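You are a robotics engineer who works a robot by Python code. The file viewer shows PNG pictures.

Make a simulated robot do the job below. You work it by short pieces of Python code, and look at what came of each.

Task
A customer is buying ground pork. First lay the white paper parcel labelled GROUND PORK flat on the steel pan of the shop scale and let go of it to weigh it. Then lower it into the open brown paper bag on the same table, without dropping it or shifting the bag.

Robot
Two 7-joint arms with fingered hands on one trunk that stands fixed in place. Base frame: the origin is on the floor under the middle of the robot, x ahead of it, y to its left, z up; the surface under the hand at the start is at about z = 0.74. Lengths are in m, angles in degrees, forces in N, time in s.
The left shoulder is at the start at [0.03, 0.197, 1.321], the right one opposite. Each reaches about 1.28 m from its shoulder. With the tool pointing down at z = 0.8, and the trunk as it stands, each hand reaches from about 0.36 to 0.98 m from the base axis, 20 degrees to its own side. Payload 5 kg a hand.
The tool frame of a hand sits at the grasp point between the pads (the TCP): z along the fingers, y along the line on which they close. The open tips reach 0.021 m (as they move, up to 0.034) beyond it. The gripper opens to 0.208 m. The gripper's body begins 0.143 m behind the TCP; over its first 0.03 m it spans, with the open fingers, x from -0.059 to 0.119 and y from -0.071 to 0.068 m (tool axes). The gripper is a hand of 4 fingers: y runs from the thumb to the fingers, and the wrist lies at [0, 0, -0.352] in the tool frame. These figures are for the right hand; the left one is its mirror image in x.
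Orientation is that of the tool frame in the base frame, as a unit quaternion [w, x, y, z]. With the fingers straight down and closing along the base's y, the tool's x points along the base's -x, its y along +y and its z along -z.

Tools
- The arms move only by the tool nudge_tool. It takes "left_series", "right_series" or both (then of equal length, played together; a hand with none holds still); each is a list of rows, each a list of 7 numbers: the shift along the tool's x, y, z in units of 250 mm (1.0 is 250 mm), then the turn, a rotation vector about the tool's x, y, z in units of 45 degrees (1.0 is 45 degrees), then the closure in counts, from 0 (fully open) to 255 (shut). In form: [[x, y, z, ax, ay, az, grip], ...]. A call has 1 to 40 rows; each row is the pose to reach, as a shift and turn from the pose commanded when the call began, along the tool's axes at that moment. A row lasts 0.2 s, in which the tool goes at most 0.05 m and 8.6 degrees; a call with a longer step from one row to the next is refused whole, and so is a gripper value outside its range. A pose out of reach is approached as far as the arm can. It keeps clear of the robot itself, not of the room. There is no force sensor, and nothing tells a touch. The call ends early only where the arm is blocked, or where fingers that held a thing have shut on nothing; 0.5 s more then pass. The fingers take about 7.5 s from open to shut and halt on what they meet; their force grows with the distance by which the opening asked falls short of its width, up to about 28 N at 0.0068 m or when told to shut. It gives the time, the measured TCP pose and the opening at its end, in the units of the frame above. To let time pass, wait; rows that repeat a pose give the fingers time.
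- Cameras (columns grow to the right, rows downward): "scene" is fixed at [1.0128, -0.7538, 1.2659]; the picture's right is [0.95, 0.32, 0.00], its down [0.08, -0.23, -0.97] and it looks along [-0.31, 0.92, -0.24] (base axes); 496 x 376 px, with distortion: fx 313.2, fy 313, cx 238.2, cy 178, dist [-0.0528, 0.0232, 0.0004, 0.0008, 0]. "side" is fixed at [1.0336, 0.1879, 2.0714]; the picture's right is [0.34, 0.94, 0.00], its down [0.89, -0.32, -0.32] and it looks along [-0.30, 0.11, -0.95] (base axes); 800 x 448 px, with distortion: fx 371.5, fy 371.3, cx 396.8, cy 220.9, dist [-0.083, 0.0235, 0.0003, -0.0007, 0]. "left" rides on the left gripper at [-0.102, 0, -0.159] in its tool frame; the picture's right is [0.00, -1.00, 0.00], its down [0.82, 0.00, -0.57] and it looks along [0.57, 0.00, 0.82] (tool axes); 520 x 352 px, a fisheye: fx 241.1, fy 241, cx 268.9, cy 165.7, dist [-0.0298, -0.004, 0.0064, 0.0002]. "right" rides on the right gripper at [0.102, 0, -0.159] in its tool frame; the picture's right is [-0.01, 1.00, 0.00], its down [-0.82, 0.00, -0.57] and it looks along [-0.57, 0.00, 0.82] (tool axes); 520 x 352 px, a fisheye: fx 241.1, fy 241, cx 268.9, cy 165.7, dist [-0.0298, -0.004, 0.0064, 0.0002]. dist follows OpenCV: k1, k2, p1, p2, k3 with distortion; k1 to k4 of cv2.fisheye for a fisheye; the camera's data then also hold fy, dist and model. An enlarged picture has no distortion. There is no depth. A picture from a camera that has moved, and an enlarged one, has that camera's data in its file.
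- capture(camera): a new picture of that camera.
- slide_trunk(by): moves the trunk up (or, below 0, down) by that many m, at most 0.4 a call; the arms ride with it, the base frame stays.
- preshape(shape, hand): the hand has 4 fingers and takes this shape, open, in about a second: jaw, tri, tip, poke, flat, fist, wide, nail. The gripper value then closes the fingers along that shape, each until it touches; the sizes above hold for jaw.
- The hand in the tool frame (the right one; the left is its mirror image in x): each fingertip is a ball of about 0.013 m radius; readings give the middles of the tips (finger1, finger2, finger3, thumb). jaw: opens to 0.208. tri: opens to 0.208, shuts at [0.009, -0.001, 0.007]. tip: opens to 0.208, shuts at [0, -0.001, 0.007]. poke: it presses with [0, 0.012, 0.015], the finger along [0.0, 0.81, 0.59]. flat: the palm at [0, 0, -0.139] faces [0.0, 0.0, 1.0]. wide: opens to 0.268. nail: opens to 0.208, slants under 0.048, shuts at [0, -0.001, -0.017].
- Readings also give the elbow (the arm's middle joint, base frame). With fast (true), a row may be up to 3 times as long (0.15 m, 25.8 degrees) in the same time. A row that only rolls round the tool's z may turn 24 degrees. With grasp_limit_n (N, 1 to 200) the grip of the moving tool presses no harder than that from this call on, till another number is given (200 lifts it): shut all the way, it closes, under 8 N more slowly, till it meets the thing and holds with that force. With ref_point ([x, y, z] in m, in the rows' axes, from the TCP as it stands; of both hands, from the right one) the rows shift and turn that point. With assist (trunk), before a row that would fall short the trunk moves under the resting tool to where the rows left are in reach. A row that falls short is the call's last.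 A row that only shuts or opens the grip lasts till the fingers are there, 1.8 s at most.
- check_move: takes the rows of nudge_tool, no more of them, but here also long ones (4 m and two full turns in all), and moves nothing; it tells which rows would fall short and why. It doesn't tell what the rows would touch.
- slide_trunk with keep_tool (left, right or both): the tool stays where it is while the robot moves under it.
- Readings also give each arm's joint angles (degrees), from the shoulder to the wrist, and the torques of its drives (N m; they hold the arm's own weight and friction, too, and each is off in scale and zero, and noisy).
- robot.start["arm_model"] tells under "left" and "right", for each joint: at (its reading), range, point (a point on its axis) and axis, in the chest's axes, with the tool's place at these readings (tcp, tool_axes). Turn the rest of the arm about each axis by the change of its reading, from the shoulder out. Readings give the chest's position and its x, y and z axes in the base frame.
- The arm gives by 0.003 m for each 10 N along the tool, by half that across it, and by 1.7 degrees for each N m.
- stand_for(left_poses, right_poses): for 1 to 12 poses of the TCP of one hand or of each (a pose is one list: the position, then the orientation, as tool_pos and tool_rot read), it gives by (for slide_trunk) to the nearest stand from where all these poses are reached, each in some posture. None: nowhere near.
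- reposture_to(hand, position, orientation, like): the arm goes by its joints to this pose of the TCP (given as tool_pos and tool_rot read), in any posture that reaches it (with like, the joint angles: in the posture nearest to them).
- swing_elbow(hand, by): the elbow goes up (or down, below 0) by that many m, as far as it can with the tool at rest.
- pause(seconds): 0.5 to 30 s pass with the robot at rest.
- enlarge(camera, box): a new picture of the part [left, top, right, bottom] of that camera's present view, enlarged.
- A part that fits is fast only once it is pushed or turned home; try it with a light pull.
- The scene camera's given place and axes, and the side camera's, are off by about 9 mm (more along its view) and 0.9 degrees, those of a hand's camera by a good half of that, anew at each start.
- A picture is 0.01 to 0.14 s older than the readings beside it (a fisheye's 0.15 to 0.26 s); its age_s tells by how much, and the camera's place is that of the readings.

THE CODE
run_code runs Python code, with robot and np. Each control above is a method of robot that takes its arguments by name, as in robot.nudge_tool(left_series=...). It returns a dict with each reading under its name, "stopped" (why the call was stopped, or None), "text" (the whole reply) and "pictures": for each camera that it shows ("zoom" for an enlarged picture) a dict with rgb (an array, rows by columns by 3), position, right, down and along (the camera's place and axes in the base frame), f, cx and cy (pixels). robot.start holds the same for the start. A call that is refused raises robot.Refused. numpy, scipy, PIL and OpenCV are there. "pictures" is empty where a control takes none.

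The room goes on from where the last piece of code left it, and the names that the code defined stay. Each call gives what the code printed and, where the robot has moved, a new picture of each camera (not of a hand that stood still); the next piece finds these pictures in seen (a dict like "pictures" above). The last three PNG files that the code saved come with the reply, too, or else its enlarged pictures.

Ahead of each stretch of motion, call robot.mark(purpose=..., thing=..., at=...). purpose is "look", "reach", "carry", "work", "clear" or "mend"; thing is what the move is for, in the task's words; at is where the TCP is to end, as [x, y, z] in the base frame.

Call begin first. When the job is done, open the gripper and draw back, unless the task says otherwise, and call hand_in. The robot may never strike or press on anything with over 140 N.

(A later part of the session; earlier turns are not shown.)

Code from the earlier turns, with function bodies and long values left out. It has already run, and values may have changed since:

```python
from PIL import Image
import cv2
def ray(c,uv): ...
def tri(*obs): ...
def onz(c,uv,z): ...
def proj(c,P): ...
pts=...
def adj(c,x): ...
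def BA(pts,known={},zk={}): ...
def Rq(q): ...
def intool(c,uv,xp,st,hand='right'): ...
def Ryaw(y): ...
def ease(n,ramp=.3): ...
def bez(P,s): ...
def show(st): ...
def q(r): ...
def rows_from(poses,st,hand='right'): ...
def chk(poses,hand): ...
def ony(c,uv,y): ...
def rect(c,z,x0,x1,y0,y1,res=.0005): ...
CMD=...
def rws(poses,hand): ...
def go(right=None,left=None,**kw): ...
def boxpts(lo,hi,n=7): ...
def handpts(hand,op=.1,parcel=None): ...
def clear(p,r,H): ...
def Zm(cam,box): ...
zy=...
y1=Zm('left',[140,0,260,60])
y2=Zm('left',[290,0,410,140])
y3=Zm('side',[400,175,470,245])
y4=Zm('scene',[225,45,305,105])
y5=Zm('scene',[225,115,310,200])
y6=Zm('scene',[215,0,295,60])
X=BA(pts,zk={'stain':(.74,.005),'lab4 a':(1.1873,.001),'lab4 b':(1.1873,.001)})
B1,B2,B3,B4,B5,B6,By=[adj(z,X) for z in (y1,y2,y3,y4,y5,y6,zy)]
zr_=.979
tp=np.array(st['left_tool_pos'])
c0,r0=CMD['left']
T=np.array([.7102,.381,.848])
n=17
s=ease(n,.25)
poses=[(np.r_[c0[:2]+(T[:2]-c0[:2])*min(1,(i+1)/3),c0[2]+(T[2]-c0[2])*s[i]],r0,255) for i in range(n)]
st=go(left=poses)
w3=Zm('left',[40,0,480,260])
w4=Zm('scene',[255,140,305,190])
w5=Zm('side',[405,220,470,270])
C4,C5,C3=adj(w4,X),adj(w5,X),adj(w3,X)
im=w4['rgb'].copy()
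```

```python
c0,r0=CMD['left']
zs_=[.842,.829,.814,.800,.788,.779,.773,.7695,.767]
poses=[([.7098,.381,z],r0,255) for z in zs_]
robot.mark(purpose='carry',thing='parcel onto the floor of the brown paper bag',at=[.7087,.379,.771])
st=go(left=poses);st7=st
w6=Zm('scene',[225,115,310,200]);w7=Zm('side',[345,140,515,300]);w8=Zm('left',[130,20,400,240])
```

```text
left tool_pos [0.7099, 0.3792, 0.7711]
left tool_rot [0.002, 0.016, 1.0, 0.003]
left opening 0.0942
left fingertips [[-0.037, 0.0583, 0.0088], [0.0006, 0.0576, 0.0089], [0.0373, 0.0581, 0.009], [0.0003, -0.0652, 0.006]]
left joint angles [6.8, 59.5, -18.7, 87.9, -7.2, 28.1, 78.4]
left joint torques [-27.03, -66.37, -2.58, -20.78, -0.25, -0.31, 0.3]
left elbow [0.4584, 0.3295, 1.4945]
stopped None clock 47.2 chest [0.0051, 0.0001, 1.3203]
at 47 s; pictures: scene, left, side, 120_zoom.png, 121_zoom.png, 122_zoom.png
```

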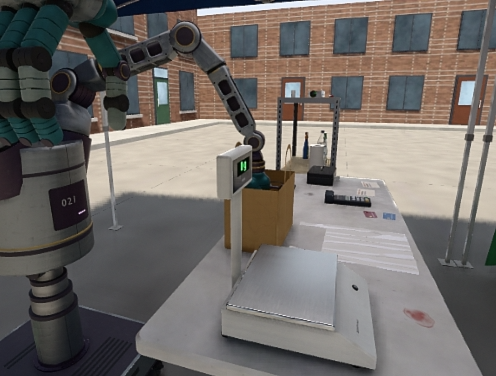

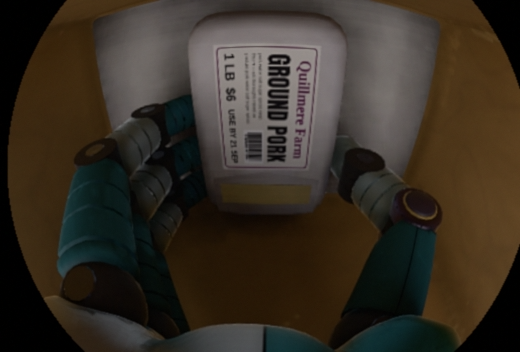

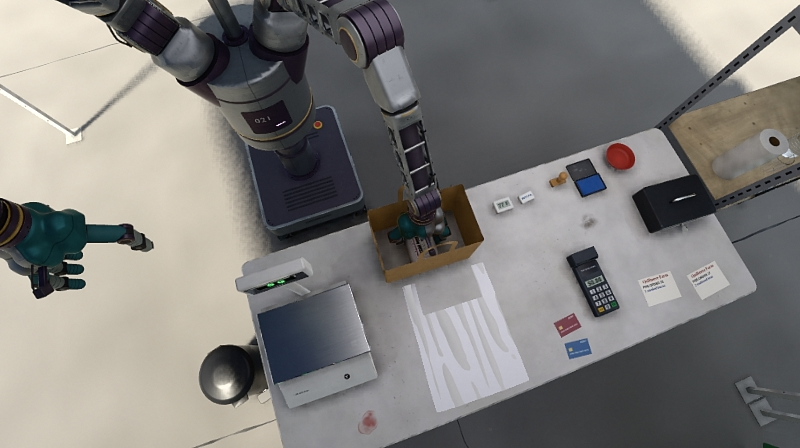

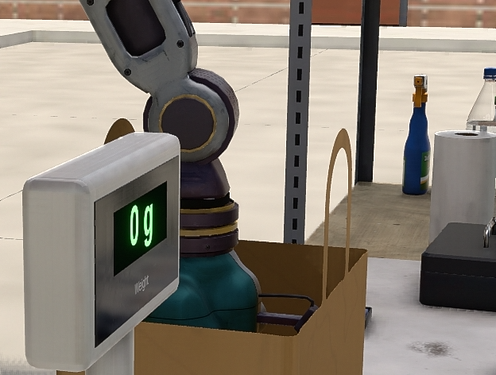

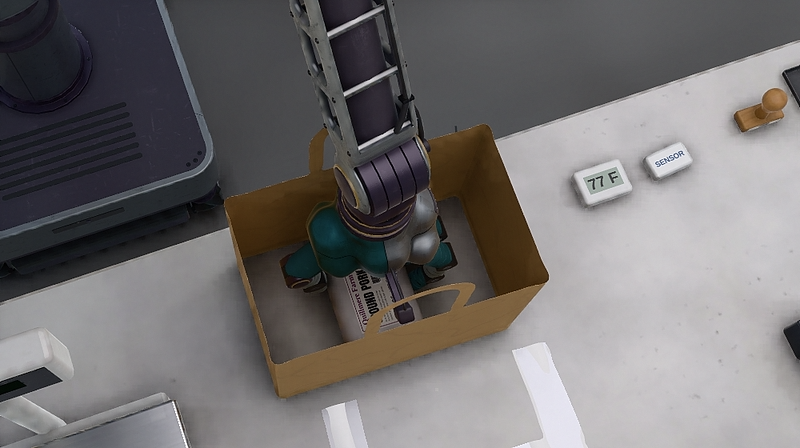

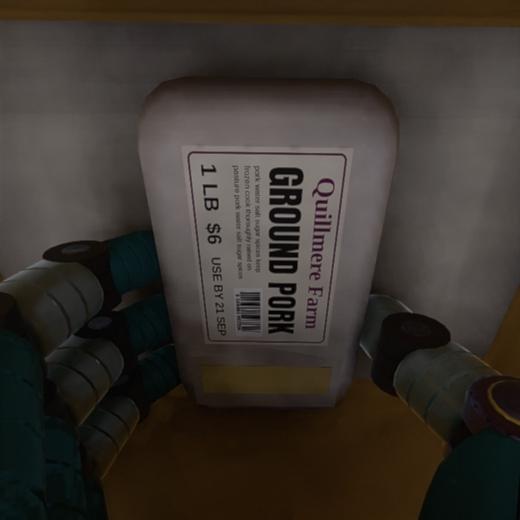

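```python
c0,r0=CMD['left']
zs_=[.773,.785,.801,.820,.840,.862,.886,.912,.940,.970,1.003,1.038,1.075,1.113,1.152,1.190,1.225,1.255,1.278,1.293,1.30]
poses=[(c0,r0,85)]
for z in zs_:
    b=max(0,(z-1.17)/.13)**2
    poses.append(([.7096-.04*b,.381+.04*b,z],r0,85))
t=robot.check_move(left_series=rws(poses,'left'))['text'];print(t)
robot.mark(purpose='clear',thing='parcel in the brown paper bag',at=[.67,.421,1.30])
st=go(left=poses)
v1=Zm('side',[355,165,495,295]);v2=Zm('scene',[205,130,315,260]);v3=Zm('left',[180,0,400,130])
```

```text
every row is in reach
left fingertips at the last pose, as now bent (base frame): [[0.707, 0.475, 1.293], [0.67, 0.476, 1.293], [0.633, 0.478, 1.293], [0.665, 0.354, 1.296]]
left tool_pos [0.6679, 0.4187, 1.3036]
left tool_rot [0.001, 0.017, 1.0, 0.0]
left opening 0.1341
left fingertips [[-0.0368, 0.0811, 0.0087], [0.0001, 0.0806, 0.0089], [0.0368, 0.0811, 0.0092], [0.0008, -0.0839, 0.0057]]
left joint angles [-8.3, 20.2, -22.6, 82.3, -12.4, 74.6, 78.2]
left joint torques [-20.65, -43.52, 1.07, -31.89, -0.26, -0.29, 0.29]
left elbow [0.2324, 0.3354, 1.7328]
stopped None clock 53.5 chest [0.0049, 0.0001, 1.3189]
at 54 s; pictures: scene, left, side, 126_zoom.png, 127_zoom.png, 128_zoom.png
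```

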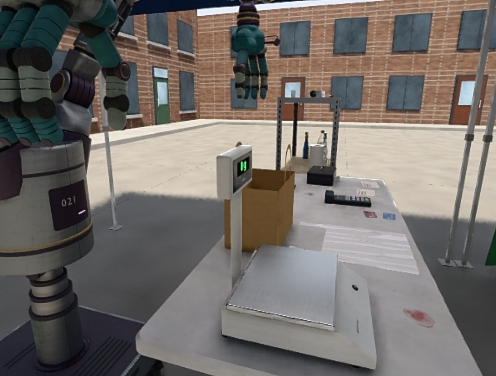

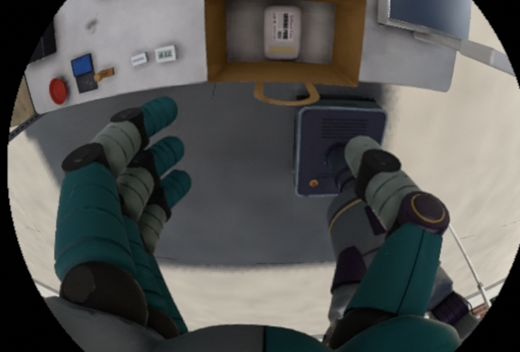

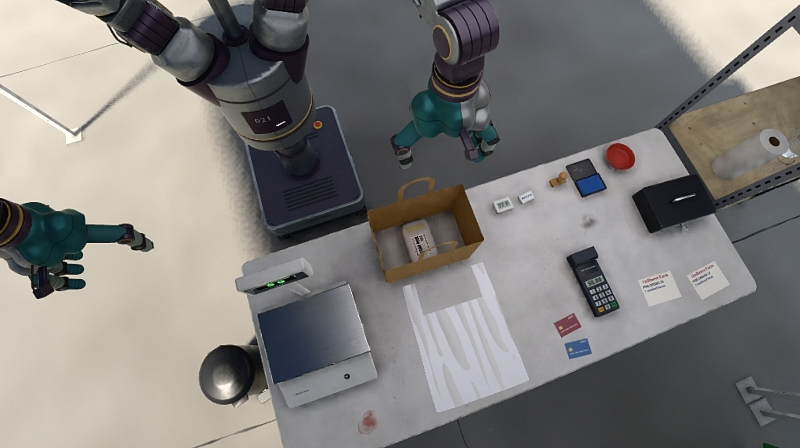

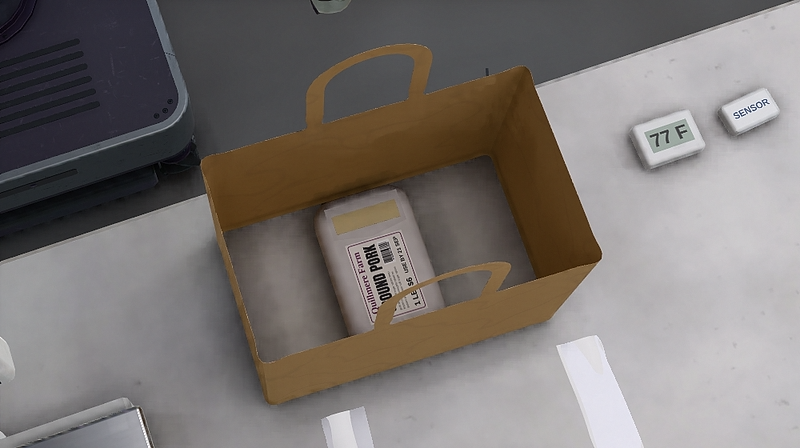

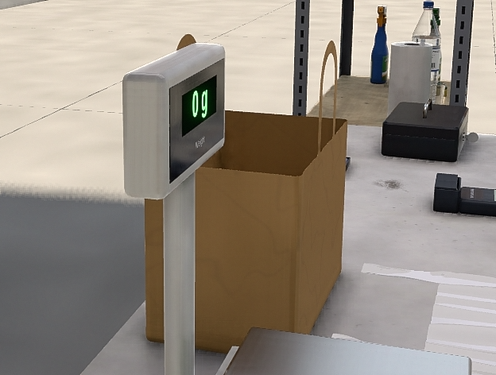

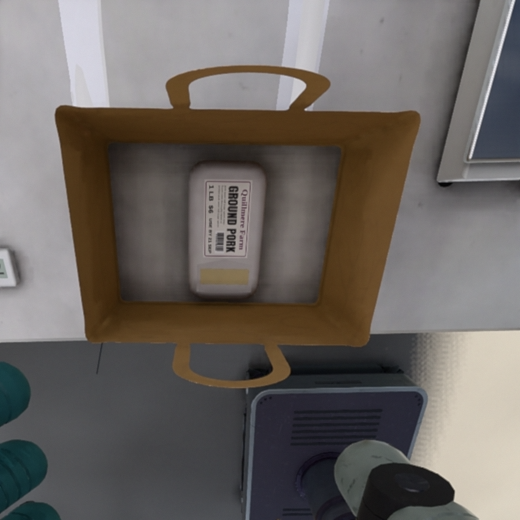

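Request:
hand_in()

```text
Handed in.
```

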